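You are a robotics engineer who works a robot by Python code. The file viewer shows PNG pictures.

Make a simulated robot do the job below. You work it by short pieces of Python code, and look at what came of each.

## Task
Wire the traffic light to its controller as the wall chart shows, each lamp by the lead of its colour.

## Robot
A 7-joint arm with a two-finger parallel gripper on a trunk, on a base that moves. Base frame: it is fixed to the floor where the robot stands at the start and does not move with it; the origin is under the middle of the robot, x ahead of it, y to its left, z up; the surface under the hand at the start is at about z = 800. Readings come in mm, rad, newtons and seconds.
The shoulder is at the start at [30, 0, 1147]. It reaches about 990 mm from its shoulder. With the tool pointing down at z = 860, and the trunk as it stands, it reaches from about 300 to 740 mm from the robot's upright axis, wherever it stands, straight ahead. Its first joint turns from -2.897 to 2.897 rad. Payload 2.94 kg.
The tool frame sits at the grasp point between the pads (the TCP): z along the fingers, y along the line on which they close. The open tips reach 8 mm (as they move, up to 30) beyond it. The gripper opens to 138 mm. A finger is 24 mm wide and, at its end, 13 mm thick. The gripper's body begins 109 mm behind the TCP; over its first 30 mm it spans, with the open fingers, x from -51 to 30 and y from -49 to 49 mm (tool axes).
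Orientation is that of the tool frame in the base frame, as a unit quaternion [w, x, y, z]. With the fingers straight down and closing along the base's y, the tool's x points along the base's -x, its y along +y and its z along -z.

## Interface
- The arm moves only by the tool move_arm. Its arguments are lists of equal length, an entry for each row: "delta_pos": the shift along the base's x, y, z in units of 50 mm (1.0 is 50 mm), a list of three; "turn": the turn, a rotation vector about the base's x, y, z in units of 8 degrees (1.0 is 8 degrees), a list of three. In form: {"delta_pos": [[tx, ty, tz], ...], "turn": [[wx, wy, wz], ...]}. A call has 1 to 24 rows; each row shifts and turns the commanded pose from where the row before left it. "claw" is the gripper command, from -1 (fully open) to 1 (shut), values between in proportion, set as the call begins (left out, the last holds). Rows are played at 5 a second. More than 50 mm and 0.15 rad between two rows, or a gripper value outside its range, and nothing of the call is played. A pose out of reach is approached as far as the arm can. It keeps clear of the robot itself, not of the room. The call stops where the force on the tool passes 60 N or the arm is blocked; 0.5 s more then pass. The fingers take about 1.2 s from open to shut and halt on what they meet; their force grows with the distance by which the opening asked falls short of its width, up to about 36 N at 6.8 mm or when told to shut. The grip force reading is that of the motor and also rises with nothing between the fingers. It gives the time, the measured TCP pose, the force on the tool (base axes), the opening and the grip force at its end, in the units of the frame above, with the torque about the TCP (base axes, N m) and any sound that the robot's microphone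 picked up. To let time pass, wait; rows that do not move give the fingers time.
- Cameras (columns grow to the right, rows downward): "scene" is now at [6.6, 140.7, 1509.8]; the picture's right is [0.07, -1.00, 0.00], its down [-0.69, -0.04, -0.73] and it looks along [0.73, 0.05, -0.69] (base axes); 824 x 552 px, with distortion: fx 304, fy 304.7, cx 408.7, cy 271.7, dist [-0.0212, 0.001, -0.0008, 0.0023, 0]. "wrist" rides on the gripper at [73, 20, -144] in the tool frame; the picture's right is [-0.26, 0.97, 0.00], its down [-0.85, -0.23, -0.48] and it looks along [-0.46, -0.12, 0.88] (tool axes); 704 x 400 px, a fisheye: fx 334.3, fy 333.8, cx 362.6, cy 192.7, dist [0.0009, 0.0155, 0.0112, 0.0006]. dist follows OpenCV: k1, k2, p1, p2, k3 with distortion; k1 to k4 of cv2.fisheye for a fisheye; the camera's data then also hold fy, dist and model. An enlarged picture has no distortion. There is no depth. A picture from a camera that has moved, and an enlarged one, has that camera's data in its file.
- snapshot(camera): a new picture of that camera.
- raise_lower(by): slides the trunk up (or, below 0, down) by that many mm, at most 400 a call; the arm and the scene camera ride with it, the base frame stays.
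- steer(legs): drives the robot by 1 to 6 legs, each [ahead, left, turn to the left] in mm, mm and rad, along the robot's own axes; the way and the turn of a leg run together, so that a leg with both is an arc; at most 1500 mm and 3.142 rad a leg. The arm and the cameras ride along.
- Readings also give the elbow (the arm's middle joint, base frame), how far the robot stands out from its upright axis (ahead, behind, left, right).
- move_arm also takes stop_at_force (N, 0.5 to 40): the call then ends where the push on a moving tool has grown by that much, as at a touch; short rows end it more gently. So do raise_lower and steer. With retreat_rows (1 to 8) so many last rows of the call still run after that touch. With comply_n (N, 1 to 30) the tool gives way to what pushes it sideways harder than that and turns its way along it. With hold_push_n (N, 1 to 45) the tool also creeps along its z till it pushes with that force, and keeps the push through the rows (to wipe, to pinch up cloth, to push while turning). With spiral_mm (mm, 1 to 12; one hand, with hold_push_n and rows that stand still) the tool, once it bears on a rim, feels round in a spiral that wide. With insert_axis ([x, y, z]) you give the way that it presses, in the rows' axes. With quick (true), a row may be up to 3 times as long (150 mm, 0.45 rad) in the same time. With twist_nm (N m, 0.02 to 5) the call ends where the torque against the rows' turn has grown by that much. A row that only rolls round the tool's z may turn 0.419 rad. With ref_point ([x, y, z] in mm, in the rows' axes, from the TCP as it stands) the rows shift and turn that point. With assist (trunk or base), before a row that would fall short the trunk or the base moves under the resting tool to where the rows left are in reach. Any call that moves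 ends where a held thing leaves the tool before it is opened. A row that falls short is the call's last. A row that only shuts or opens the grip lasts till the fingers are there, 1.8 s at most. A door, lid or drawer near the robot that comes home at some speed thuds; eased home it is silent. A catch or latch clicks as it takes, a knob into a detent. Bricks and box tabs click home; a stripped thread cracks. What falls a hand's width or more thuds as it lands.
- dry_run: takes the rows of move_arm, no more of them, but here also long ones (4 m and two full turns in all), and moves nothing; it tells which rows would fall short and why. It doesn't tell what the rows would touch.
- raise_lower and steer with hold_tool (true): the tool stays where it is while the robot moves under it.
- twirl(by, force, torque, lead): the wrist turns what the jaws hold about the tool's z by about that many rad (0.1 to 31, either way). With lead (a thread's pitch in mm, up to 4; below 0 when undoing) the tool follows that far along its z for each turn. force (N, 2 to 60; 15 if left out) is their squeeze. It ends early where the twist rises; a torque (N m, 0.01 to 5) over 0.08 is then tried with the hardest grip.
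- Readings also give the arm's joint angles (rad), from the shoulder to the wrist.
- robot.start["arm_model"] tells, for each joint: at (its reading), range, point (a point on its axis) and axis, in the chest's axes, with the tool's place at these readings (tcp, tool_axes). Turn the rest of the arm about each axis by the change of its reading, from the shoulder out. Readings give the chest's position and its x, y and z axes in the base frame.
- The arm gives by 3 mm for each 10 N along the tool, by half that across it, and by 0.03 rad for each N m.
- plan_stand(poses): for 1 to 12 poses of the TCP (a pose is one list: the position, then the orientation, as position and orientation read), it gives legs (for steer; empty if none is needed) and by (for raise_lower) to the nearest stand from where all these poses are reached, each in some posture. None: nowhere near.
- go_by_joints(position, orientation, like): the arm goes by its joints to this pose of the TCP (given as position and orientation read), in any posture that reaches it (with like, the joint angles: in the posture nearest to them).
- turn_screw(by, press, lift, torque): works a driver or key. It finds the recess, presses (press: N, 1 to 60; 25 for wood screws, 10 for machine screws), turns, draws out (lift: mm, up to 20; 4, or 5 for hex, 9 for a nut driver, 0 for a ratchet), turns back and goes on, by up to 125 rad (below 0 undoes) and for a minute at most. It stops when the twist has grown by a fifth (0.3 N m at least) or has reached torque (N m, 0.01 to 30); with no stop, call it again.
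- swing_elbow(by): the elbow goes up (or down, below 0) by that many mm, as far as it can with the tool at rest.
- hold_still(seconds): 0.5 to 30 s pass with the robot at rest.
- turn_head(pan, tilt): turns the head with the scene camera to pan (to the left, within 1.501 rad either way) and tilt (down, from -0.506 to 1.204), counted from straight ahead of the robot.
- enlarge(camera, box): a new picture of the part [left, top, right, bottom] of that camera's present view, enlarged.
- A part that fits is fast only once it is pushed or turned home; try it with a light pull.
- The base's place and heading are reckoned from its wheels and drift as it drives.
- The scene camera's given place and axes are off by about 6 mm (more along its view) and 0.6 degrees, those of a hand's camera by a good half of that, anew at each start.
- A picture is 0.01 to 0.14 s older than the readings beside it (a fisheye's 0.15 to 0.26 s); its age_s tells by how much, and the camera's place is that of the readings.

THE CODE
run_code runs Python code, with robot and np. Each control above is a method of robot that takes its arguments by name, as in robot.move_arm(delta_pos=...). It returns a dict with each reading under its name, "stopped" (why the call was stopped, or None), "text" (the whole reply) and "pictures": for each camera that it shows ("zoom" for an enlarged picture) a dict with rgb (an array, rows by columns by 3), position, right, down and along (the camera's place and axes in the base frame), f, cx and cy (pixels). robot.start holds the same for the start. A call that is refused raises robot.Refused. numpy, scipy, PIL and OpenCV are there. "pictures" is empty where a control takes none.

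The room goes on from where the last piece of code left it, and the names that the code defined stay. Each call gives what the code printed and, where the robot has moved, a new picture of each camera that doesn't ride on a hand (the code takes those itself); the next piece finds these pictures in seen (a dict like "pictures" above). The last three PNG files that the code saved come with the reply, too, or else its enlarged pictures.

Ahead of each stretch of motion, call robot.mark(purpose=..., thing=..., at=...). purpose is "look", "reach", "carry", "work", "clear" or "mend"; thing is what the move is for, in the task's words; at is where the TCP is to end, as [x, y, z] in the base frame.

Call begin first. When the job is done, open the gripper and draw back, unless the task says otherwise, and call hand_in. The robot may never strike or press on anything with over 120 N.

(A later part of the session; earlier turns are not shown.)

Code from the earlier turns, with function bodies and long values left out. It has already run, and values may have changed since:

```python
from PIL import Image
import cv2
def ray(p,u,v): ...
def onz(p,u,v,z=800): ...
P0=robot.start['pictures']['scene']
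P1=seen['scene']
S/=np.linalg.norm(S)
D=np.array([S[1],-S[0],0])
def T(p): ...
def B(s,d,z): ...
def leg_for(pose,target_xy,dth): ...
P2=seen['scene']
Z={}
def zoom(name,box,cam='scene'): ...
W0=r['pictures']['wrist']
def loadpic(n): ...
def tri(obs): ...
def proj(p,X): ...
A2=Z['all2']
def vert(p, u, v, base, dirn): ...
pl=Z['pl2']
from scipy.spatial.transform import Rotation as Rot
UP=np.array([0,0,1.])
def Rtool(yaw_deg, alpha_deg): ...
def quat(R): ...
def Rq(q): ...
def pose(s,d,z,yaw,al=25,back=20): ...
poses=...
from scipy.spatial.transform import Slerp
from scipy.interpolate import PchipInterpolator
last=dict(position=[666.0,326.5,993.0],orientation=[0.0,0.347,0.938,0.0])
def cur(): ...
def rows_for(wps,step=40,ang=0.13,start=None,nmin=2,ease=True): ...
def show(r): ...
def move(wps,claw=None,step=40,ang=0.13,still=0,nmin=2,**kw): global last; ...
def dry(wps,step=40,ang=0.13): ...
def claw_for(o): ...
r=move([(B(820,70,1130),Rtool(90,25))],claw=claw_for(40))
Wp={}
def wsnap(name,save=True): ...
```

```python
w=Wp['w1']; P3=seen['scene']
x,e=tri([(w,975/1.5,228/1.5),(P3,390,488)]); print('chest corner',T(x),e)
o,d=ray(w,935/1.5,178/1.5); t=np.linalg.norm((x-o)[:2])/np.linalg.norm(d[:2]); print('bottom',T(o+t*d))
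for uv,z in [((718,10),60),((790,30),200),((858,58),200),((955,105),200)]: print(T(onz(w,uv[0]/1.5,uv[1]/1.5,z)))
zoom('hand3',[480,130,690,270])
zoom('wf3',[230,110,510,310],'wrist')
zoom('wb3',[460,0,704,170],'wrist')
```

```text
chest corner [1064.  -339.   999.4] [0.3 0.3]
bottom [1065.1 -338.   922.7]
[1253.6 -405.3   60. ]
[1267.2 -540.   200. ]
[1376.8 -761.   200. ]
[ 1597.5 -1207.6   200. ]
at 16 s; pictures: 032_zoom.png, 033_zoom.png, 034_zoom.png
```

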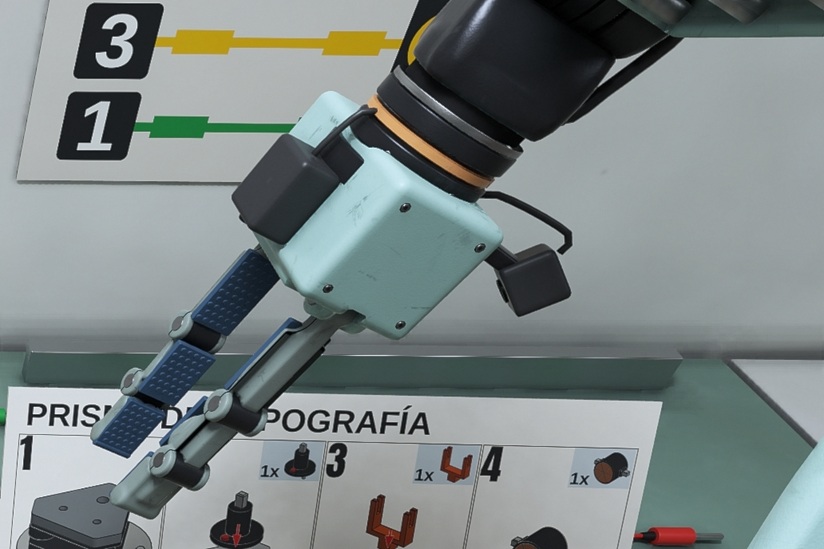

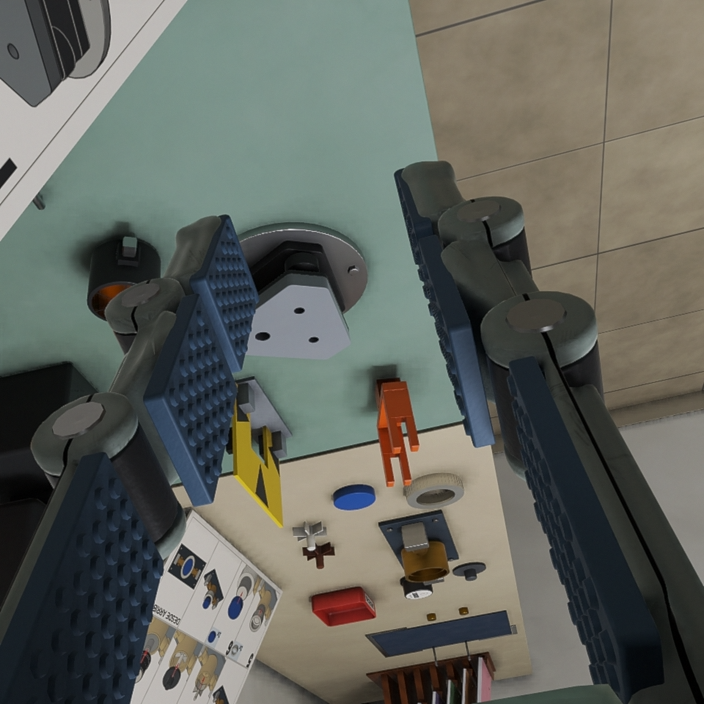

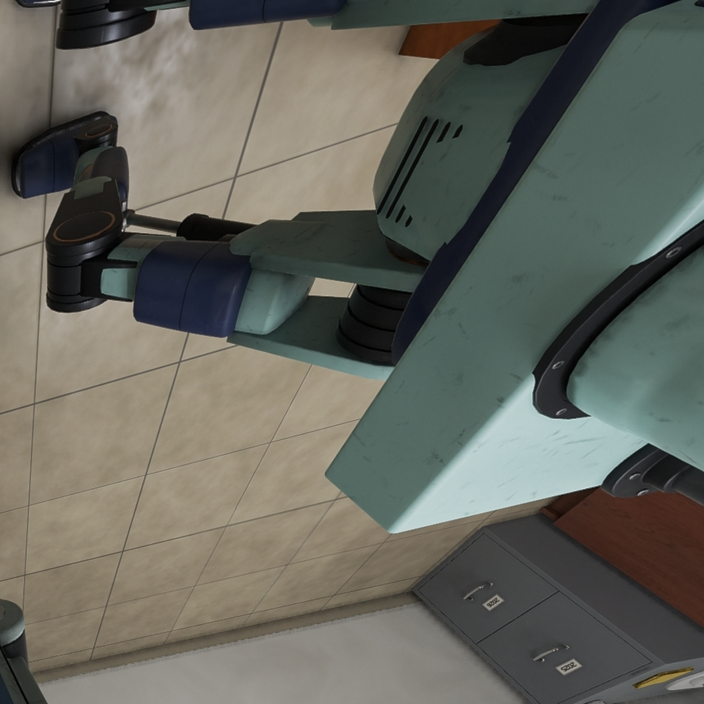

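```python
p,R=cur()
def toolray(pic,u,v,p,R):
    o,d=ray(pic,u,v); return R.T@(o-p),R.T@d
def toolplane(pic,u,v,ax,val,pr=None):
    p,R=pr if pr else cur()
    o,d=toolray(pic,u,v,p,R); return o+d*(val-o[ax])/d[ax]
for uv in [(227,216),(257,293),(203,278),(240,372),(195,291),(163,398),(213,500)]: print(uv,toolplane(Z['wf3'],*uv,1,-20))
for uv in [(227,216),(203,278),(163,398),(395,173),(418,238),(450,326),(180,235),(448,165),(107,315),(523,215),(33,440),(596,330)]: print(uv,toolplane(Z['wf3'],*uv,0,11))
x,e=tri([(Z['wf3'],227,216),(Z['hand3'],128,458)]); print(R.T@(x-p),e)
x,e=tri([(Z['wf3'],257,293),(Z['hand3'],95,445)]); print(R.T@(x-p),e)
for uv in [(128,458),(95,445)]: print(toolplane(Z['hand3'],*uv,1,-20))
for uv in [(518,316),(571,295),(545,245),(496,275)]: print('cam',toolplane(Z['hand3'],*uv,1,30))
for uv,z in [((50,290),450),((50,290),500),((230,340),700),((350,330),800),((375,210),830),((15,170),0)]: print('leg',T(onz(Z['wb3'],*uv,z))-T([615.2,785.4,0]))
for n,o in dict(gtip=[(w,132/1.5,160/1.5),(pl,475,152)],tgtTL=[(Z['wf3'],283,526),(A2,81,249)],tgtTR=[(Z['wf3'],236,476),(A2,224,250)],tabFL=[(Z['wf3'],463,424),(P2,225,347)],trihole=[(Z['wf3'],262,336),(A2,347,340.5)]).items():
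    x,e=tri(o); print(n,T(x),e)
```

```text
(227, 216) [ 18.2 -20.   10. ]
(257, 293) [ -2.7 -20.   12.3]
(203, 278) [ 19.4 -20.  -23. ]
(240, 372) [ -1.5 -20.  -22.8]
(195, 291) [ 20.5 -20.  -30. ]
(163, 398) [ 19.5 -20.  -60.1]
(213, 500) [ -0.5 -20.  -59. ]
(227, 216) [ 11.  -25.1  30.9]
(203, 278) [ 11.  -26.1  -3.3]
(163, 398) [ 11.  -26.1 -46.2]
(395, 173) [11.  17.6 30.6]
(418, 238) [11.  19.  -9.7]
(450, 326) [ 11.   20.3 -44.5]
(180, 235) [ 11.  -36.5  26. ]
(448, 165) [11.  30.1 26.7]
(107, 315) [ 11.  -45.8  -9.9]
(523, 215) [ 11.   39.1 -11. ]
(33, 440) [ 11.  -47.3 -49.8]
(596, 330) [ 11.   39.5 -54.3]
[ 14.6 -20.6  38.2] [8.1 8.1]
[ -8.1 -19.8  37.6] [8.1 8.1]
[ 23.3 -20.   44.1]
[  0.7 -20.   44.5]
cam [  91.7   30.  -129.6]
cam [ 103.5   30.  -147.6]
cam [  71.5   30.  -160.1]
cam [  65.    30.  -140.5]
leg [154.6 173.2 450. ]
leg [131.6 192.7 500. ]
leg [154.8  53.9 700. ]
leg [112.6  16.  800. ]
leg [ -5.7  82.5 830. ]
leg [116.2  87.4   0. ]
gtip [838.3 519.9 788.6] [12.5 12.5]
tgtTL [1484.4  258.7  903.9] [7.3 7.3]
tgtTR [1335.2  260.6  905.2] [8.7 8.7]
tabFL [1566.8   29.   777.4] [18.9 18.9]
trihole [1204.9  189.   846.3] [8.4 8.4]
at 16 s; pictures: none, as the robot has not moved
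```

```python
last=robot.steer(legs=[[240,-5,0]]); show(last); print(last['text'])
print(T(last['chest position']))
wsnap('w2')
```

```text
t 18.0 sdz [ 822.2  301.6 1130.3] yaw 90.1 al 25.1 roll 0.1 F(s,d,z) [ 0.1 -1.  -0.9] open 39.9 grip 0.0 stop None
   q [0.75, 0.417, 0.45, 1.545, 0.244, 1.36, -1.941] elbow [ 796.1  -28.6 1464.3]
clock: 18.0
position: [1109.2, 245.4, 1130.3]
orientation: [0.198, -0.401, 0.89, 0.09]
force: [-0.7, 0.7, -0.9]
torque: [0.03, 0.01, 0.0]
opening: 39.9
grip_force: 0.0
joint angles: [0.75, 0.417, 0.45, 1.545, 0.244, 1.36, -1.941]
elbow: [844.9, 445.1, 1464.3]
trunk travel left (down, up): [-368.0, 86.0]
robot x, y, heading: [786.0, 633.5, -0.708]
stands out: [544.0, 283.0, 283.0, 283.0]
chest position: [788.5, 634.6, 1147.0]
chest axes: [[0.7618, -0.6478, -0.0002], [0.6478, 0.7618, 0.0001], [0.0001, -0.0002, 1.0]]
head pan, tilt: [0.002, 0.78]
[ 900.3 -196.6 1147. ]
at 18 s; pictures: scene, w2.png
```

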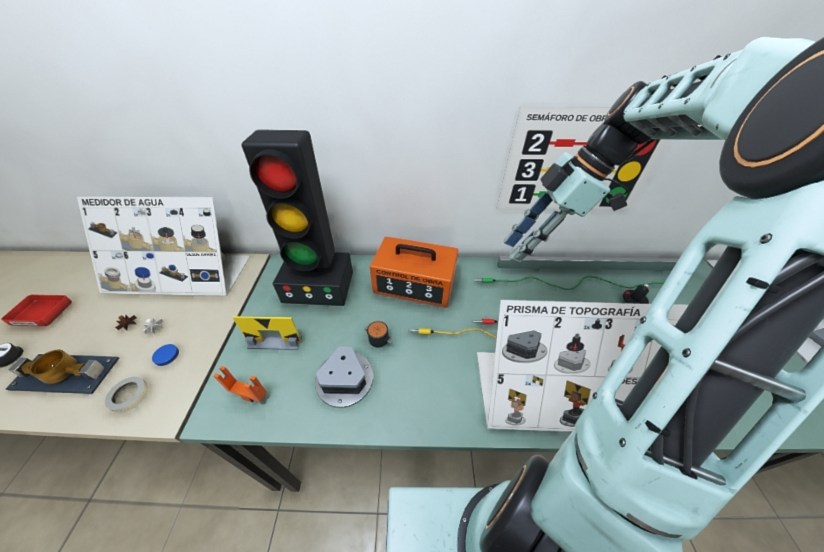

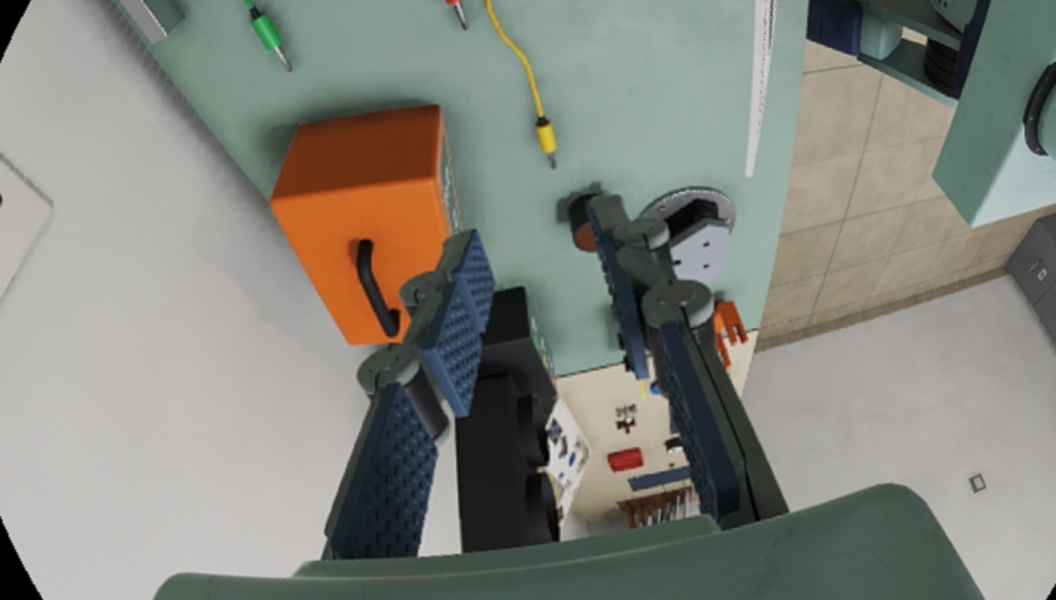

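```python
P4=seen['scene']
def zoom(name,box,cam='scene'):
    r=robot.enlarge(camera=cam,box=[int(round(b)) for b in box]); p=r['pictures']['zoom']; p['tcp']=np.array(last['position'],float); p['R']=Rq(last['orientation']); p['cam']=cam; Z[name]=p; return p
zoom('w2a',[150,0,400,130],'wrist')
zoom('s4pl',[400,262,540,356]); zoom('s4sock',[265,230,465,363])
print({k:v for k,v in Z['w2a'].items() if k!='rgb'},Z['w2a']['rgb'].shape)
```

```text
{'position': array([1010.7,  163.7, 1230.3]), 'right': array([-0.6,  0.8,  0.1]), 'down': array([0.5, 0.3, 0.8]), 'along': array([ 0.6,  0.5, -0.6]), 'f': 729.2, 'cx': 611.7, 'cy': 699.2, 'age_s': 0.195, 'tcp': array([1109.2,  245.4, 1130.3]), 'R': array([[-0.6, -0.7,  0.3],
       [-0.7,  0.7,  0.3],
       [-0.4,  0. , -0.9]]), 'cam': 'wrist'} (704, 704, 3)
at 18 s; pictures: 038_zoom.png, 039_zoom.png, 040_zoom.png
```

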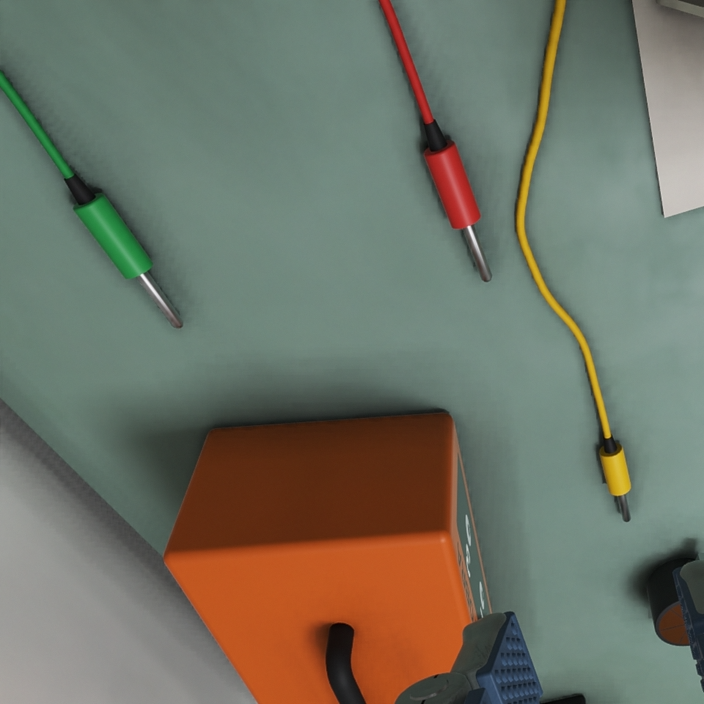

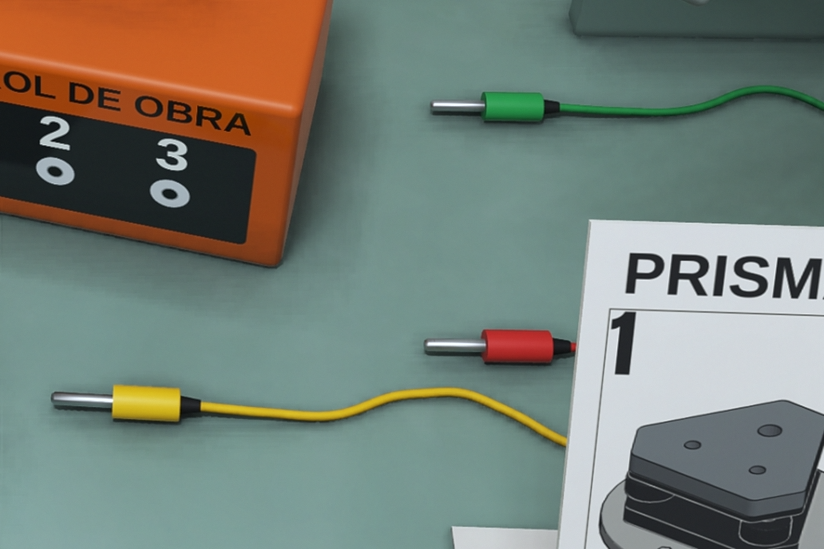

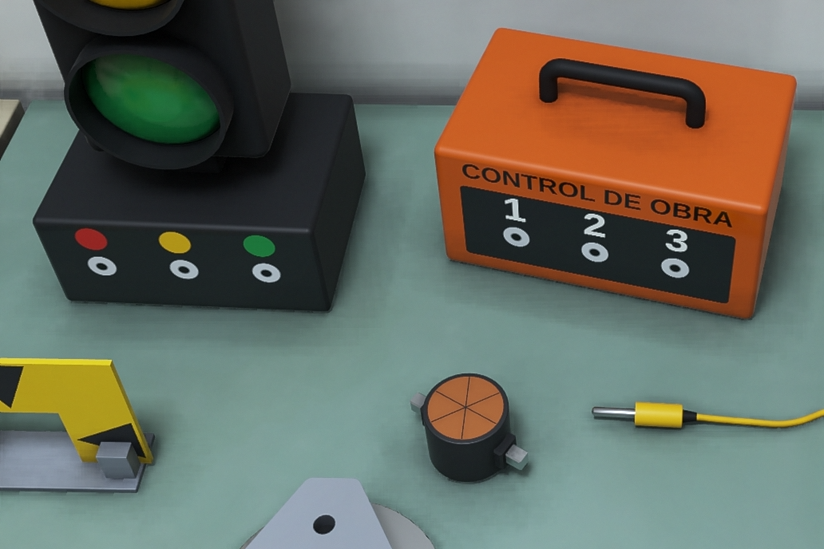

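```python
a=Z['w2a']; b=Z['s4pl']
pairs=dict(rtip=((487,281),(424,347)),rb0=((467,225),(484,346.5)),rboot=((430,122),(571,347.5)),gtip=((180,327),(430,107)),gboot=((71,178),(560,108)),ytip=((627,521),(51,400)),yboot=((608,438),(200,406)),signb=((664,217),(452,526)),Cbr=((447,411),(277,267)))
for n,(u1,u2) in pairs.items():
    x,e=tri([(a,*u1),(b,*u2)]); print(n,T(x),e,'| w',T(onz(a,*u1,803)),'s',T(onz(b,*u2,803)))
for uv in [(559,0),(545,100),(526,170),(522,235),(545,290),(580,335)]: print('ycable',T(onz(a,*uv,797)))
x,e=tri([(Wp['w2'],750/1.5,176/1.5),(b,590,220)]); print('signTL',T(x),e)
```

```text
rtip [866.4 342.1 783.9] [6.5 6.5] | w [863.9 344.1 803. ] s [867.3 322.  803. ]
rb0 [836.8 341.9 784.9] [6.3 6.3] | w [835.7 343.9 803. ] s [838.2 322.9 803. ]
rboot [792.1 343.2 781.9] [5.1 5.1] | w [791.2 343.7 803. ] s [796.1 323.3 803. ]
gtip [840.7 515.4 780.7] [8.8 8.8] | w [839. 512. 803.] s [843.8 483.4 803. ]
gboot [766.  518.4 777.3] [8.3 8.3] | w [766.9 512.5 803. ] s [772.5 484.3 803. ]
ytip [1051.6  302.6  791.4] [7.1 7.1] | w [1048.7  307.1  803. ] s [1047.5  287.4  803. ]
yboot [979.8 300.  791.2] [6.5 6.5] | w [977.5 303.9 803. ] s [977.2 285.6 803. ]
signb [865.  239.9 782.5] [4.1 4.1] | w [860.4 244.4 803. ] s [867.1 224.6 803. ]
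Cbr [935.3 396.2 779.4] [7.1 7.1] | w [928.1 395.7 803. ] s [935.3 369.7 803. ]
ycable [767.8 273.2 797. ]
ycable [799.  289.6 797. ]
ycable [823.  307.3 797. ]
ycable [850.  318.9 797. ]
ycable [879.8 315.7 797. ]
ycable [909.8 303.7 797. ]
signTL [ 868.4  194.7 1055.2] [4.8 4.8]
at 18 s; pictures: none, as the robot has not moved
```

```python
r=move([(B(800,337,900),Rtool(90,25))],claw=claw_for(32))
wsnap('w3')
def zat(name,X,half=60,cam='wrist'):
    pic=robot.snapshot(camera=cam)['pictures'][cam]
    u,v=proj(pic,X)[0]; hh=half if cam=='wrist' else half*2/3
    Hh,Ww=pic['rgb'].shape[:2]
    u=np.clip(u,half,Ww-half); v=np.clip(v,hh,Hh-hh)
    p=zoom(name,[u-half,v-hh,u+half,v+hh],cam); Image.fromarray(p['rgb']).save(name+'.png'); return p
zat('w3a',B(830,340,803),80); zat('w3b',B(1000,330,803),130)
```

```text
t 19.9 sdz [799.8 336.6 900.8] yaw 90.3 al 25.1 roll 0.0 F(s,d,z) [-0.6  0.1 -0.3] open 31.9 grip 0.0 stop None
   q [0.695, 0.834, 0.386, 1.581, 0.15, 0.942, -2.054] elbow [ 731.1   66.  1368.3]
at 20 s; pictures: scene, w3.png, w3a.png, w3b.png
```

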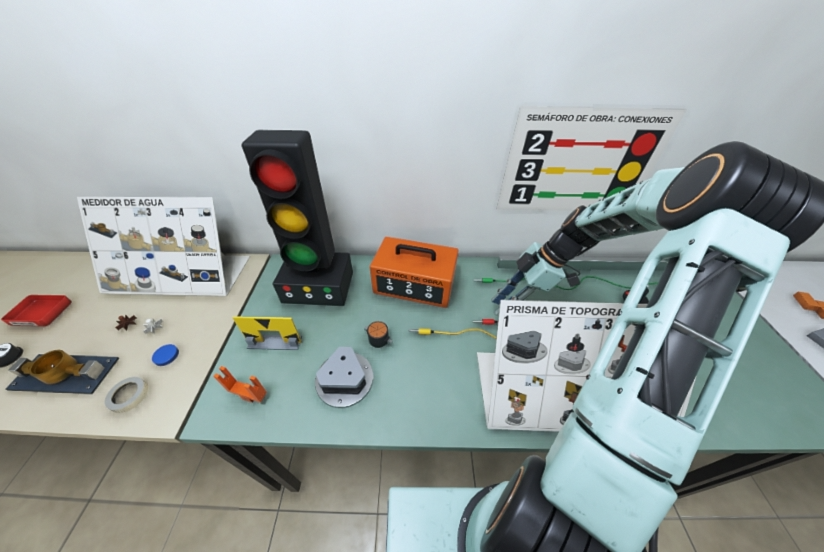

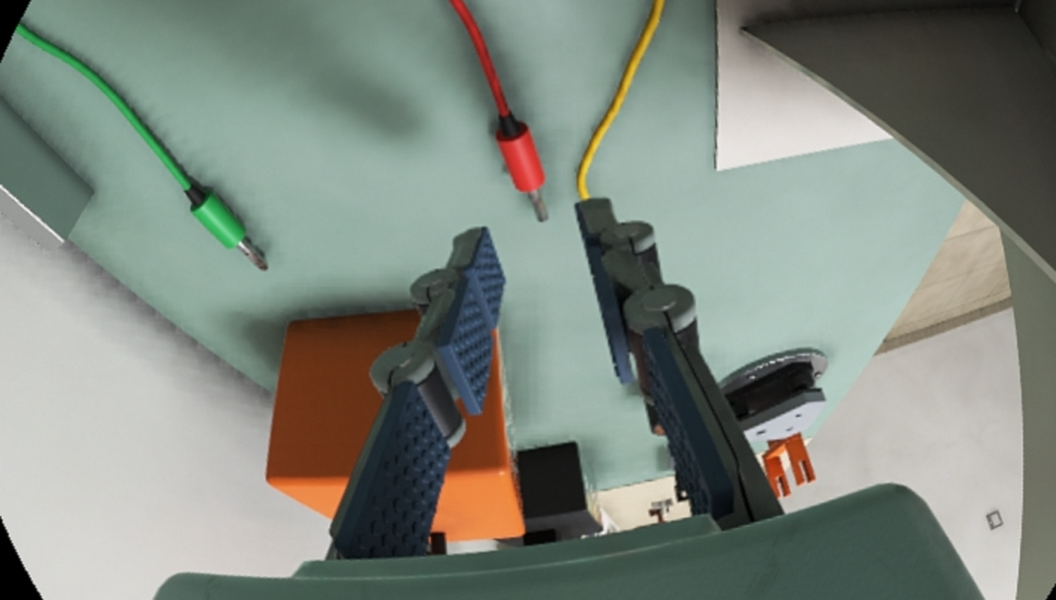

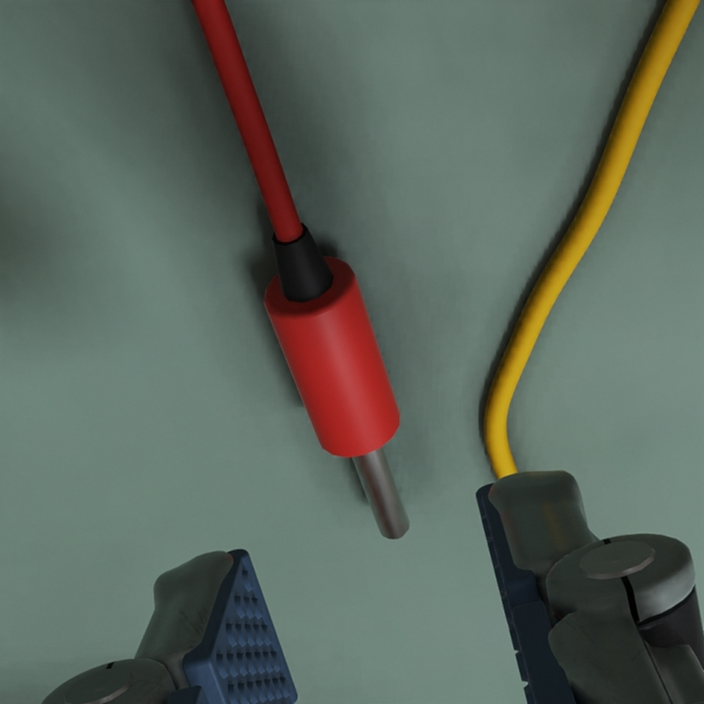

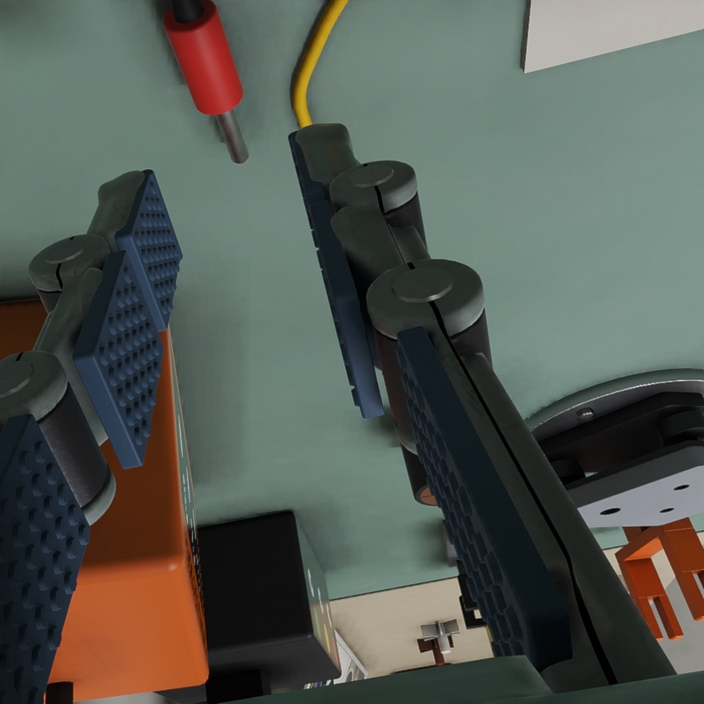

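```python
P5=seen['scene']
c=Z['w3a']
for n,o in dict(rboot=[(a,430,122),(c,289,233)],rtip=[(a,486,278),(c,394,527)],signb=[(a,664,217),(Z['w3b'],525,72)],gboot=[(a,71,178),(Wp['w3'],189/1.5,186/1.5)],ctlT=[(a,166,557),(Wp['w3'],267/1.5,478/1.5)]).items():
    x,e=tri(o); print(n,T(x),e)
zoom('w3c',[80,80,240,240],'wrist'); zoom('s5hand',[440,240,580,334]); zoom('w3d',[240,120,480,360],'wrist')
```

```text
rboot [788.1 341.5 817.2] [0.2 0.2]
rtip [857.6 341.8 814.9] [0.6 0.6]
signb [857.9 244.9 809.5] [0. 0.]
gboot [766.1 506.8 812.3] [0.9 0.9]
ctlT [897.7 533.5 918.9] [0.9 0.9]
at 20 s; pictures: 048_zoom.png, 049_zoom.png, 050_zoom.png
```

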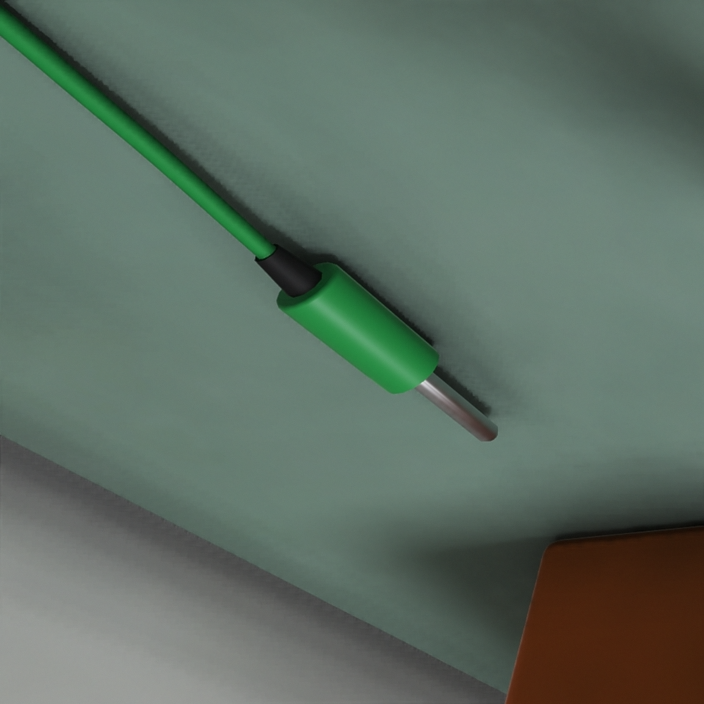

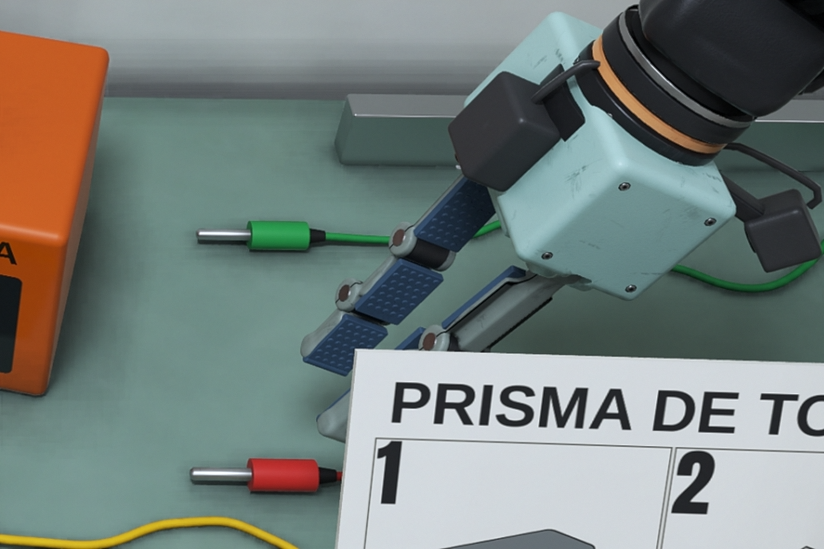

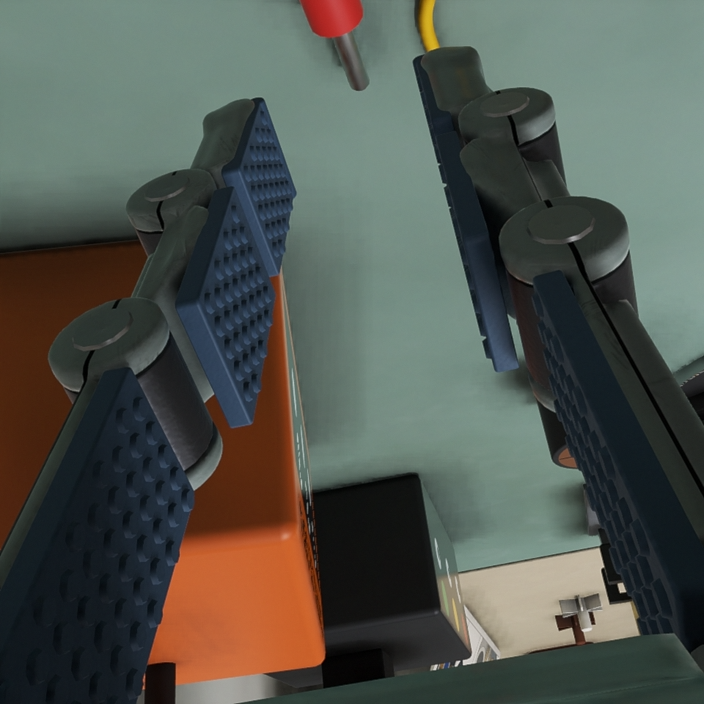

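```python
from scipy.optimize import least_squares
for k in ('hand3','wf3'):
    Z[k]['tcp']=Wp['w1']['tcp']; Z[k]['R']=Wp['w1']['R']
Z['hand3']['cam']='scene'; Z['wf3']['cam']='wrist'
for k in Wp: Wp[k]['cam']='wrist'; Z[k]=Wp[k]
P4['cam']='scene'; Z['P4']=P4
OBS=dict(
 rboot=[('w2a',430,122),('w3a',289,233),('s4pl',571,347.5)],
 rtip=[('w2a',486,278),('w3a',394,527),('s4pl',425,347)],
 signb=[('w2a',664,217),('w3b',525,72),('s4pl',452,526)],
 gboot=[('w2a',71,178),('w3c',265,252),('s4pl',560,108)],
 gtip=[('w2a',179,325),('w3c',490,434),('s4pl',431,107)],
 ytip=[('w2a',627,519),('s4pl',52,400)], yboot=[('w2a',608,438),('s4pl',200,406)],
 signTL=[('w2',500,117.3),('s4pl',590,220)],
 TLbr=[('w3d',417,473),('s4sock',331,310)], TLtr=[('w3d',441,612),('s4sock',316,230)], TLtl=[('w3d',470,657),('s4sock',34,220)],
 trihole=[('w3b',611,511),('s4sock',324,524)], tabFL=[('w2',758/1.5,331/1.5),('P4',178,438)])
# tool features: name -> (sx, sy, opening, pic,u,v); point = (sx*x, sy*(open/2+y0), z)
TOBS=dict(tip=[(1,-1,31.9,'w3d',261,99),(1,-1,31.9,'s5hand',346,376),(-1,-1,31.9,'w3d',296,193),(-1,-1,31.9,'s5hand',303,360),(1,1,31.9,'w3d',414,60),(1,-1,39.9,'hand3',128,458),(-1,-1,39.9,'hand3',95,445),(1,-1,39.9,'wf3',227,216),(-1,-1,39.9,'wf3',257,293),(1,1,39.9,'wf3',395,173)],
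 mid=[(1,-1,31.9,'w3d',194,313),(1,-1,31.9,'s5hand',442,276),(-1,-1,31.9,'w3d',252,423),(-1,-1,31.9,'s5hand',398,258),(-1,1,31.9,'w3d',496,371),(-1,-1,39.9,'wf3',213,500),(-1,1,39.9,'wf3',474,447)],
 capd=[(1,-1,31.9,'w3d',166,186),(1,1,31.9,'w3d',504,104),(1,-1,39.9,'wf3',140,294),(1,1,39.9,'wf3',479,209)],
 capp=[(1,-1,31.9,'w3d',102,329),(1,1,31.9,'w3d',561,221),(1,-1,39.9,'wf3',78,418),(1,1,39.9,'wf3',537,314)])
CAL=np.zeros(12); DPOSE={}
def cray(p,u,v,cal=None,raw=None):
    cal=CAL if cal is None else cal
    o,d=raw if raw is not None else ray(p,u,v)
    if p.get('cam','scene')=='wrist':
        R=p['R']; return o+R@cal[0:3], R@Rot.from_rotvec(cal[3:6]).apply(R.T@d)
    return o+cal[6:9], Rot.from_rotvec(cal[9:12]).apply(d)
def corr(p):
    q=dict(p)
    for k in ('right','down','along'):
        q['position'],q[k]=cray(p,0,0,raw=(np.array(p['position'],float),np.array(p[k],float)))
    return q
def BA(verbose=True):
    global CAL,X,TX
    names=list(OBS); tn=list(TOBS)
    raws={n:[(Z[k],ray(Z[k],u,v)) for k,u,v in OBS[n]] for n in names}
    traws={n:[(sx,sy,op,Z[k],ray(Z[k],u,v)) for sx,sy,op,k,u,v in TOBS[n]] for n in tn}
    x0=[np.zeros(12)]+[tri([(Z[k],u,v) for k,u,v in OBS[n]])[0] for n in names]+[np.array(dict(tip=[11,0,28],mid=[11,0,-45],capd=[13,12,-5],capp=[13,12,-50])[n],float) for n in tn]
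    def res(x,lab=None):
        cal=x[:12]; out=[cal[0:3]/3.5,cal[3:6]/0.0065,cal[6:9]/7,cal[9:12]/0.0105]
        def one(n,p,raw,P,rigid=False):
            o,d=cray(p,0,0,cal,raw); L=np.linalg.norm(P-o); e=np.cross(P-o,d)
            sg=np.hypot(1.5*L/p['f'],0.15 if rigid else 0.4)
            out.append(e/sg)
            if lab is not None: lab.setdefault(n,[]).append(round(float(np.linalg.norm(e)),1))
        for i,n in enumerate(names):
            for p,raw in raws[n]: one(n,p,raw,x[12+3*i:15+3*i])
        for j,n in enumerate(tn):
            t=x[12+3*(len(names)+j):15+3*(len(names)+j)]
            if n in('tip','mid'): out.append([(t[1]-0.5)/0.5])
            for sx,sy,op,p,raw in traws[n]: one(n,p,raw,p['tcp']+p['R']@np.array([sx*t[0],sy*(op/2+t[1]),t[2]]),p['cam']=='wrist')
        return np.concatenate(out)
    s=least_squares(res,np.concatenate(x0),x_scale='jac'); lab={}; res(s.x,lab)
    sd=np.sqrt(np.diag(np.linalg.inv(s.jac.T@s.jac)))
    CAL=s.x[:12].copy(); X={n:s.x[12+3*i:15+3*i] for i,n in enumerate(names)}; TX={n:s.x[12+3*(len(names)+j):15+3*(len(names)+j)] for j,n in enumerate(tn)}
    print('cost',round(2*s.cost,1),'wrist dt',CAL[:3],sd[:3],'mrad',CAL[3:6]*1e3,sd[3:6]*1e3,'scene',CAL[6:9],CAL[9:12]*1e3)
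    if verbose:
        for i,n in enumerate(names): print(n,T(X[n]),'sd',sd[12+3*i:15+3*i],lab[n])
        for j,n in enumerate(tn): print(n,TX[n],sd[12+3*(len(names)+j):15+3*(len(names)+j)],lab[n])
BA()
```

```text
cost 190.3 wrist dt [0.1 1.3 1.7] [0.8 0.5 3.2] mrad [ -4.9 -10.1  -0.8] [2.3 2.6 2.9] scene [-0.4  1.2  7.8] [-11.6  -8.8   3.7]
rboot [794.2 339.4 811.1] sd [1.1 1.2 3.2] [0.3, 0.2, 0.3]
rtip [865.2 339.1 809.7] sd [1.2 1.3 3.1] [0.6, 0.2, 0.6]
signb [864.4 240.9 806. ] sd [1.2 1.4 3.1] [0.3, 0.2, 0.3]
gboot [769.9 504.1 811.7] sd [1.7 1.4 3.4] [0.9, 0.3, 0.2]
gtip [841.1 504.3 810.5] sd [1.7 1.3 3.3] [0.6, 0.4, 0.5]
ytip [1047.6  302.2  809.7] sd [1.9 1.7 3.6] [0.3, 0.1]
yboot [977.2 299.4 811.6] sd [1.7 1.5 3.6] [0.4, 0.2]
signTL [ 865.3  199.4 1065.4] sd [1.2 1.5 3.1] [0.1, 0.0]
TLbr [1243.   389.8  805.2] sd [2.6 2.3 3.4] [0.8, 0.9]
TLtr [1240.6  388.3  892.6] sd [2.5 2.3 3.3] [0.7, 0.8]
TLtl [1439.6  395.5  890.5] sd [3.4 3.  3.6] [0.3, 0.2]
trihole [1202.7  184.3  858.6] sd [2.1 2.5 3.3] [0.1, 0.1]
tabFL [1544.7    9.4  807. ] sd [6.3 7.2 7.6] [3.4, 3.4]
tip [11.4  0.6 27.2] [0.2 0.2 3.3] [0.6, 1.6, 0.9, 0.4, 0.7, 0.2, 0.8, 1.1, 0.8, 0.8]
mid [ 11.    2.4 -46.3] [0.2 0.2 3.2] [0.3, 0.1, 0.9, 2.2, 1.1, 0.7, 1.0]
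capd [13.  14.3 -8.7] [0.6 0.4 3.5] [0.9, 0.5, 1.1, 0.8]
capp [ 12.9  15.3 -49. ] [0.6 0.4 3.3] [0.8, 0.8, 1.0, 1.1]
at 20 s; pictures: none, as the robot has not moved
```

```python
np.set_printoptions(precision=2,suppress=True)
for k in ('w1','wf3','w2','w2a','w3','w3a','w3b','w3d'):
    p=Z[k]; print(k,p['R'].T@(p['position']-p['tcp']),p['R'].T@p['along']*100,p['R'].T@p['right']*100,p['f'],p['cx'],p['cy'])
r=robot.snapshot(camera='wrist'); print(r.keys(), r['text'])
```

```text
w1 [  71.61   17.55 -144.86] [-45.92 -12.2   87.98] [-26.08  96.54  -0.23] 334.3 362.6 192.7
wf3 [  71.61   17.55 -144.86] [-45.92 -12.2   87.98] [-26.08  96.54  -0.23] 756.5 330.7 305.6
w2 [  72.05   19.84 -144.2 ] [-45.84 -12.53  87.98] [-26.24  96.49   0.07] 334.3 362.6 192.7
w2a [  72.05   19.84 -144.2 ] [-45.84 -12.53  87.98] [-26.24  96.49   0.07] 729.2 611.7 699.2
w3 [  72.12   19.89 -143.73] [-45.92 -12.76  87.91] [-26.4   96.46   0.21] 334.3 362.6 192.7
w3a [  72.12   19.89 -143.73] [-45.92 -12.76  87.91] [-26.4   96.46   0.21] 1315.3 395.6 714.4
w3b [  72.12   19.89 -143.73] [-45.92 -12.76  87.91] [-26.4   96.46   0.21] 776.2 240.5 266.9
w3d [  72.12   19.89 -143.73] [-45.92 -12.76  87.91] [-26.4   96.46   0.21] 856.4 360.3 205.0
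dict_keys(['stopped', 'text', 'taken', 'pictures']) taken
at 20 s; pictures: none, as the robot has not moved
```

```python
w00=loadpic('000_wrist')
def camM(p): return np.stack([np.array(p[k],float) for k in('right','down','along')],1)
R0=Rq(robot.start['orientation']); CT=R0.T@(np.array(w00['position'])-np.array(robot.start['position'])); CR=R0.T@camM(w00)
print(CT,CR*100)
R1=Rq([0.0,0.347,0.938,0.0]); print(R1.T@(W0['position']-np.array([666.0,326.5,993.0])),R1.T@camM(W0)*100)
def tool_of(p):
    R=Rot.from_matrix(camM(p)@CR.T).as_matrix(); return np.array(p['position'])-R@CT,R
for k,p in Z.items():
    if p.get('cam')=='wrist': p['tcp'],p['R']=tool_of(p)
Z['hand3']['tcp'],Z['hand3']['R']=tool_of(Z['w1']); Z['s5hand']['tcp'],Z['s5hand']['R']=tool_of(Z['w3'])
def now(): return tool_of(robot.snapshot(camera='wrist')['pictures']['wrist'])
def zoom(name,box,cam='scene'):
    r=robot.enlarge(camera=cam,box=[int(round(b)) for b in box]); p=r['pictures']['zoom']; p['cam']=cam
    p['tcp'],p['R']=tool_of(p) if cam=='wrist' else now(); Z[name]=p; return p
def wsnap(name,save=True):
    p=robot.snapshot(camera='wrist')['pictures']['wrist']; p['cam']='wrist'; p['tcp'],p['R']=tool_of(p); Z[name]=p
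    if save: Image.fromarray(p['rgb']).resize((1056,600),Image.LANCZOS).save(name+'.png')
    return p
np.set_printoptions(precision=1,suppress=True)
BA(); print(T(now()[0]))
```

```text
[  72.6   19.1 -144. ] [[-26.34 -84.81 -45.98]
 [ 96.47 -23.12 -12.62]
 [  0.09 -47.68  87.9 ]]
[  72.75   20.49 -145.  ] [[-26.1  -84.88 -45.99]
 [ 96.53 -22.97 -12.39]
 [ -0.05 -47.63  87.93]]
cost 80.2 wrist dt [-1.   1.5  2.2] [0.8 0.5 3.2] mrad [-4.1 -9.9  1.4] [2.3 2.6 2.9] scene [ 0.8  2.6 10.6] [-9.9 -8.2  1.6]
rboot [795.  339.4 811.1] sd [1.1 1.2 3.2] [0.3, 0.3, 0.8]
rtip [866.2 339.3 809.6] sd [1.2 1.3 3.1] [0.7, 0.3, 0.9]
signb [865.6 241.  805.8] sd [1.2 1.4 3.1] [0.3, 0.1, 0.1]
gboot [770.4 503.8 811.9] sd [1.7 1.4 3.4] [0.8, 0.4, 0.4]
gtip [841.6 504.4 810.5] sd [1.7 1.3 3.2] [0.6, 0.5, 0.6]
ytip [1049.1  302.8  809. ] sd [1.9 1.7 3.6] [0.2, 0.1]
yboot [978.4 299.9 811.1] sd [1.7 1.5 3.6] [0.5, 0.3]
signTL [ 866.   199.7 1065.6] sd [1.2 1.5 3.1] [0.3, 0.1]
TLbr [1245.   391.1  804.7] sd [2.6 2.3 3.4] [0.8, 0.9]
TLtr [1242.5  389.7  892.4] sd [2.5 2.3 3.3] [0.9, 0.9]
TLtl [1442.3  397.5  890.2] sd [3.4 3.  3.6] [0.1, 0.1]
trihole [1205.1  185.1  858.2] sd [2.1 2.5 3.3] [0.1, 0.1]
tabFL [1549.8   10.3  805.4] sd [6.3 7.3 7.7] [3.1, 3.2]
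tip [11.4  0.5 27.2] [0.2 0.2 3.3] [0.2, 1.4, 0.6, 0.8, 0.2, 0.8, 1.3, 0.3, 1.0, 0.1]
mid [ 10.7   2.5 -46.4] [0.2 0.2 3.2] [0.8, 0.5, 0.3, 2.8, 0.2, 0.7, 0.0]
capd [12.9 14.1 -8.6] [0.6 0.4 3.5] [0.2, 0.4, 0.2, 0.1]
capp [ 12.7  15.3 -48.5] [0.6 0.4 3.3] [0.1, 0.0, 0.3, 0.2]
[800.3 336.  900.7]
at 20 s; pictures: none, as the robot has not moved
```

```python
CT=np.array([72.6,19.8,-144.0])
for k,p in Z.items():
    if p.get('cam')=='wrist': p['tcp'],p['R']=tool_of(p)
Z['hand3']['tcp'],Z['hand3']['R']=tool_of(Z['w1']); Z['s5hand']['tcp'],Z['s5hand']['R']=tool_of(Z['w3'])
TOBS['mid']=[t for t in TOBS['mid'] if t[4]!=398]
BA(False); print(T(X['rboot']),T(X['rtip']),TX['tip'])
print('hood',T(vert(corr(Z['w2']),547/1.5,440/1.5,B(1340,0,0),D)),T(vert(corr(Z['w2']),557/1.5,510/1.5,B(1340,0,0),D)))
def cur(): return now()
AL=20
r=move([(B(810,339.3,843),Rtool(90,AL))],step=25)
zat('w4a',B(830,340,810),70); zoom('s6',[430,250,570,344]); Image.fromarray(Z['s6']['rgb']).save('s6.png'); print(T(now()[0]))
```

```text
cost 63.6 wrist dt [-1.6  0.6  2.5] [0.8 0.5 3.2] mrad [-4.1 -8.5  0.8] [2.3 2.6 2.9] scene [ 1.2 -0.5 11.3] [-8.4 -6.9  4.8]
[795.1 340.3 811.7] [866.1 340.1 810. ] [11.3  0.5 26.6]
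hood [1340.   404.6  998.3] [1340.   403.6 1097.5]
t 21.2 sdz [809.6 338.9 842.3] yaw 89.9 al 20.2 roll 0.0 F(s,d,z) [ 0.2 -0.3 -0.3] open 31.9 grip 0.0 stop None
   q [0.611, 0.904, 0.335, 1.609, 0.094, 0.789, -1.998] elbow [ 744.3   92.3 1342.8]
[808.1 339.4 843.2]
at 21 s; pictures: scene, w4a.png, s6.png
```

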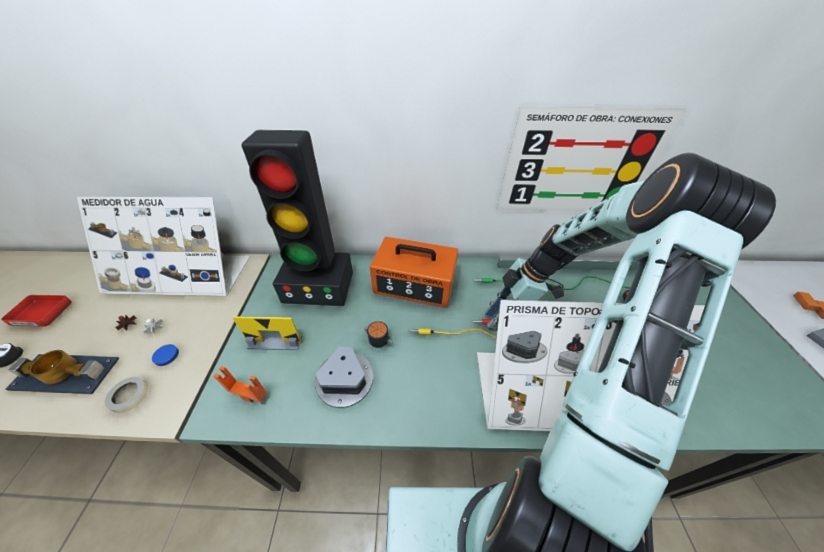

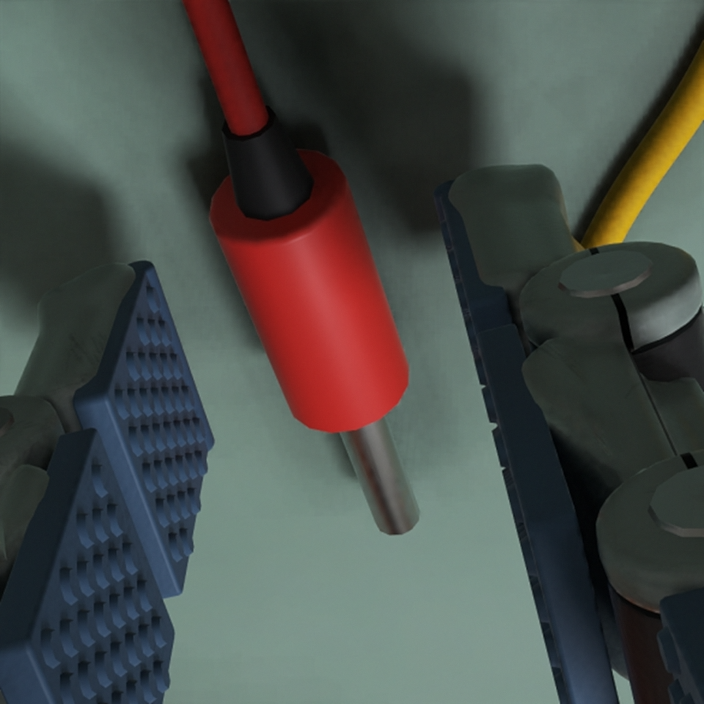

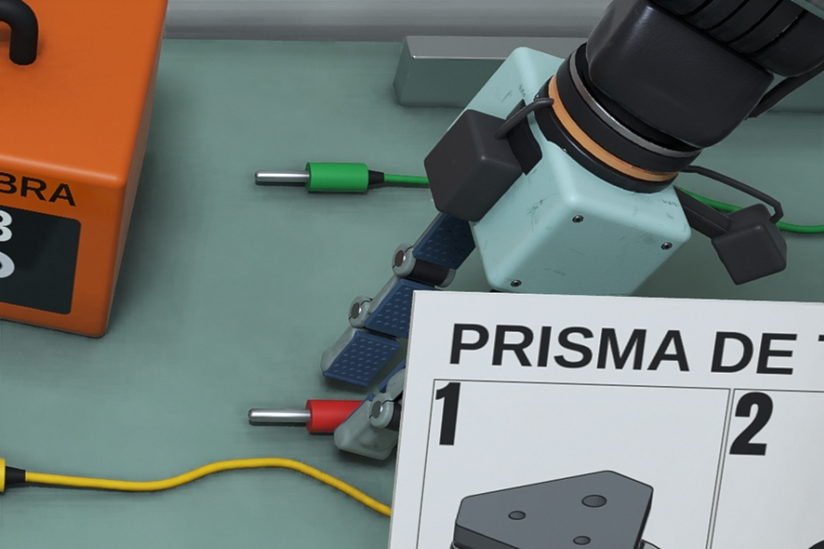

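```python
OBS['rboot'].append(('w4a',249,122)); OBS['rtip']+= [('w4a',396,516),('s6',249,416)]
OBS['rrear']=[('w4a',277,195),('w3a',309,286),('s4pl',552,347)]
TOBS['tip']+=[(-1,-1,31.9,'s6',323,371),(1,-1,31.9,'s6',366,386),(1,-1,31.9,'w4a',150,262),(-1,-1,31.9,'w4a',214,446),(1,1,31.9,'w4a',435,190)]
BA(False)
for n in ('rboot','rrear','rtip','signb'): print(n,T(X[n]))
print(TX['tip'])
def mask_of(p,col):
    hsv=cv2.cvtColor(p['rgb'],cv2.COLOR_RGB2HSV).astype(int); h,s,v=hsv[...,0],hsv[...,1],hsv[...,2]
    m=dict(r=((h<8)|(h>170))&(s>130)&(v>45),y=(h>15)&(h<35)&(s>140)&(v>60),g=(h>55)&(h<80)&(s>135)&(v>40))[col]
    return m.astype(np.uint8)
def barrel_contour(p,col,near):
    m=mask_of(p,col); m=cv2.morphologyEx(m,cv2.MORPH_OPEN,np.ones((3,3),np.uint8))
    cs,_=cv2.findContours(m,cv2.RETR_EXTERNAL,cv2.CHAIN_APPROX_NONE)
    uv=proj(corr(p),near)[0]
    c=max([c for c in cs if cv2.contourArea(c)>150],key=lambda c:cv2.pointPolygonTest(c,(float(uv[0]),float(uv[1])),True))
    hull=cv2.convexHull(c); pts=c[:,0].astype(float)
    keep=np.array([cv2.pointPolygonTest(hull,(float(a),float(b)),True)<1.0 for a,b in pts])
    return pts[keep][::2]
def axis_of(yaw,pitch): return np.cos(pitch)*(np.cos(yaw)*D+np.sin(yaw)*S)+np.sin(pitch)*UP
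def cyl_pts(c,a,r,l0,l1,n=48):
    u=np.cross(a,UP); u/=np.linalg.norm(u); w=np.cross(a,u); t=np.linspace(0,2*np.pi,n,endpoint=False)
    ring=r*(np.outer(np.cos(t),u)+np.outer(np.sin(t),w)); return np.vstack([c+l0*a+ring,c+l1*a+ring])
from scipy.spatial import ConvexHull
def hull_dist(uv,pts):
    eq=ConvexHull(uv).equations; return (pts@eq[:,:2].T+eq[:,2]).max(1)
def fit_barrel(keys,col,c0,yaw0,dims=None,z=None,pitch=None):
    data=[(corr(Z[k]),barrel_contour(Z[k],col,c0)) for k in keys]
    def res(x):
        r,L=dims if dims else x[5:7]
        P=cyl_pts(x[:3],axis_of(x[3],x[4]),r,-L/2,L/2)
        o=[(hull_dist(proj(p,P),pts)+0.5)*np.sqrt(50/len(pts)) for p,pts in data]
        if z is not None: o.append([(x[2]-z)*20])
        if pitch is not None: o.append([(x[4]-np.radians(pitch))*1000])
        return np.concatenate(o)
    x0=list(c0)+[np.radians(yaw0),0]+([] if dims else [8.5,31])
    s=least_squares(res,x0,loss='soft_l1',x_scale=[1,1,1,.03,.03]+([] if dims else [1,1]))
    print('barrel',keys,T(s.x[:3]),'yaw,pitch',np.degrees(s.x[3:5]),'dims',np.round(s.x[5:],2).tolist(),'rms',round(float(np.sqrt(np.sum(s.fun**2)/50/len(keys))),2))
    return s.x
c0=B(821,340,811)
fit_barrel(['w2a','w3a','w4a'],'r',c0,90); fit_barrel(['w2a','w3a','w4a','s4pl'],'r',c0,90); fit_barrel(['w3a','w4a'],'r',c0,90)
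```

```text
cost 92.3 wrist dt [-1.5  0.5 -1.8] [0.8 0.5 2.6] mrad [-4.8 -7.  -0.2] [2.  2.4 2.7] scene [ 0.2 -0.6 15.6] [-9.3 -5.2  5.2]
rboot [792.9 340.3 814.7]
rrear [802.6 340.  815.5]
rtip [864.1 340.  813. ]
signb [863.1 241.8 809.5]
[11.7  0.4 22.5]
barrel ['w2a', 'w3a', 'w4a'] [820.2 340.2 813.5] yaw,pitch [90.5 -0.7] dims [7.85, 31.68] rms 1.14
barrel ['w2a', 'w3a', 'w4a', 's4pl'] [819.2 340.1 814.6] yaw,pitch [90.6 -0.1] dims [7.78, 31.25] rms 1.06
barrel ['w3a', 'w4a'] [824.3 340.9 808.7] yaw,pitch [90.7  0.3] dims [8.1, 32.42] rms 0.83
at 21 s; pictures: none, as the robot has not moved
```

```python
for k in ('w2a','w3a','w4a'): x=fit_barrel([k],'r',c0,90,dims=(8,32),pitch=0)
x=fit_barrel(['w4a'],'r',c0,90,z=812,pitch=0)
p,R=now(); t=TX['tip']; print(T(p),T(p+R@np.array([t[0],0,t[2]])))
for i in range(3): print(T(now()[0]))
```

```text
barrel ['w2a'] [823.8 342.4 798.4] yaw,pitch [90.5 -0. ] dims [] rms 0.35
barrel ['w3a'] [823.7 340.9 809.6] yaw,pitch [90.5  0. ] dims [] rms 0.43
barrel ['w4a'] [821.8 340.5 811.4] yaw,pitch [90.6  0. ] dims [] rms 0.75
barrel ['w4a'] [821.2 340.4 812. ] yaw,pitch [90.6 -0. ] dims [7.94, 32.06] rms 0.73
[808.1 339.4 843.2] [804.9 339.4 818.1]
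[808.1 339.4 843.2]
[808.1 339.4 843.2]
[808.1 339.4 843.2]
at 21 s; pictures: none, as the robot has not moved
```

```python
r=move([(B(812.5,340.4,832.6),Rtool(90.5,AL))],stop_at_force=4)
print(T(now()[0]))
def grip(c):
    global last
    last=robot.move_arm(delta_pos=[[0,0,0]],turn=[[0,0,0]],claw=c); show(last); return last
if r['stopped'] is None:
    grip(1)
zat('w5a',B(830,340,810),70); print(T(now()[0]))
```

```text
t 22.1 sdz [813.6 340.6 832.2] yaw 90.6 al 19.7 roll -0.4 F(s,d,z) [-0.4  0.4 -0.8] open 31.9 grip 0.1 stop None
   q [0.6, 0.916, 0.335, 1.616, 0.087, 0.756, -1.998] elbow [ 745.    94.  1343.4]
[814.1 340.9 832.6]
t 22.9 sdz [813.6 340.6 832.2] yaw 90.6 al 19.7 roll -0.4 F(s,d,z) [ 0.2 -0.1 -0.6] open 16.1 grip 35.4 stop None
   q [0.6, 0.916, 0.335, 1.616, 0.087, 0.756, -1.998] elbow [ 745.    94.  1343.4]
[814.1 340.9 832.5]
at 23 s; pictures: scene, w5a.png
```

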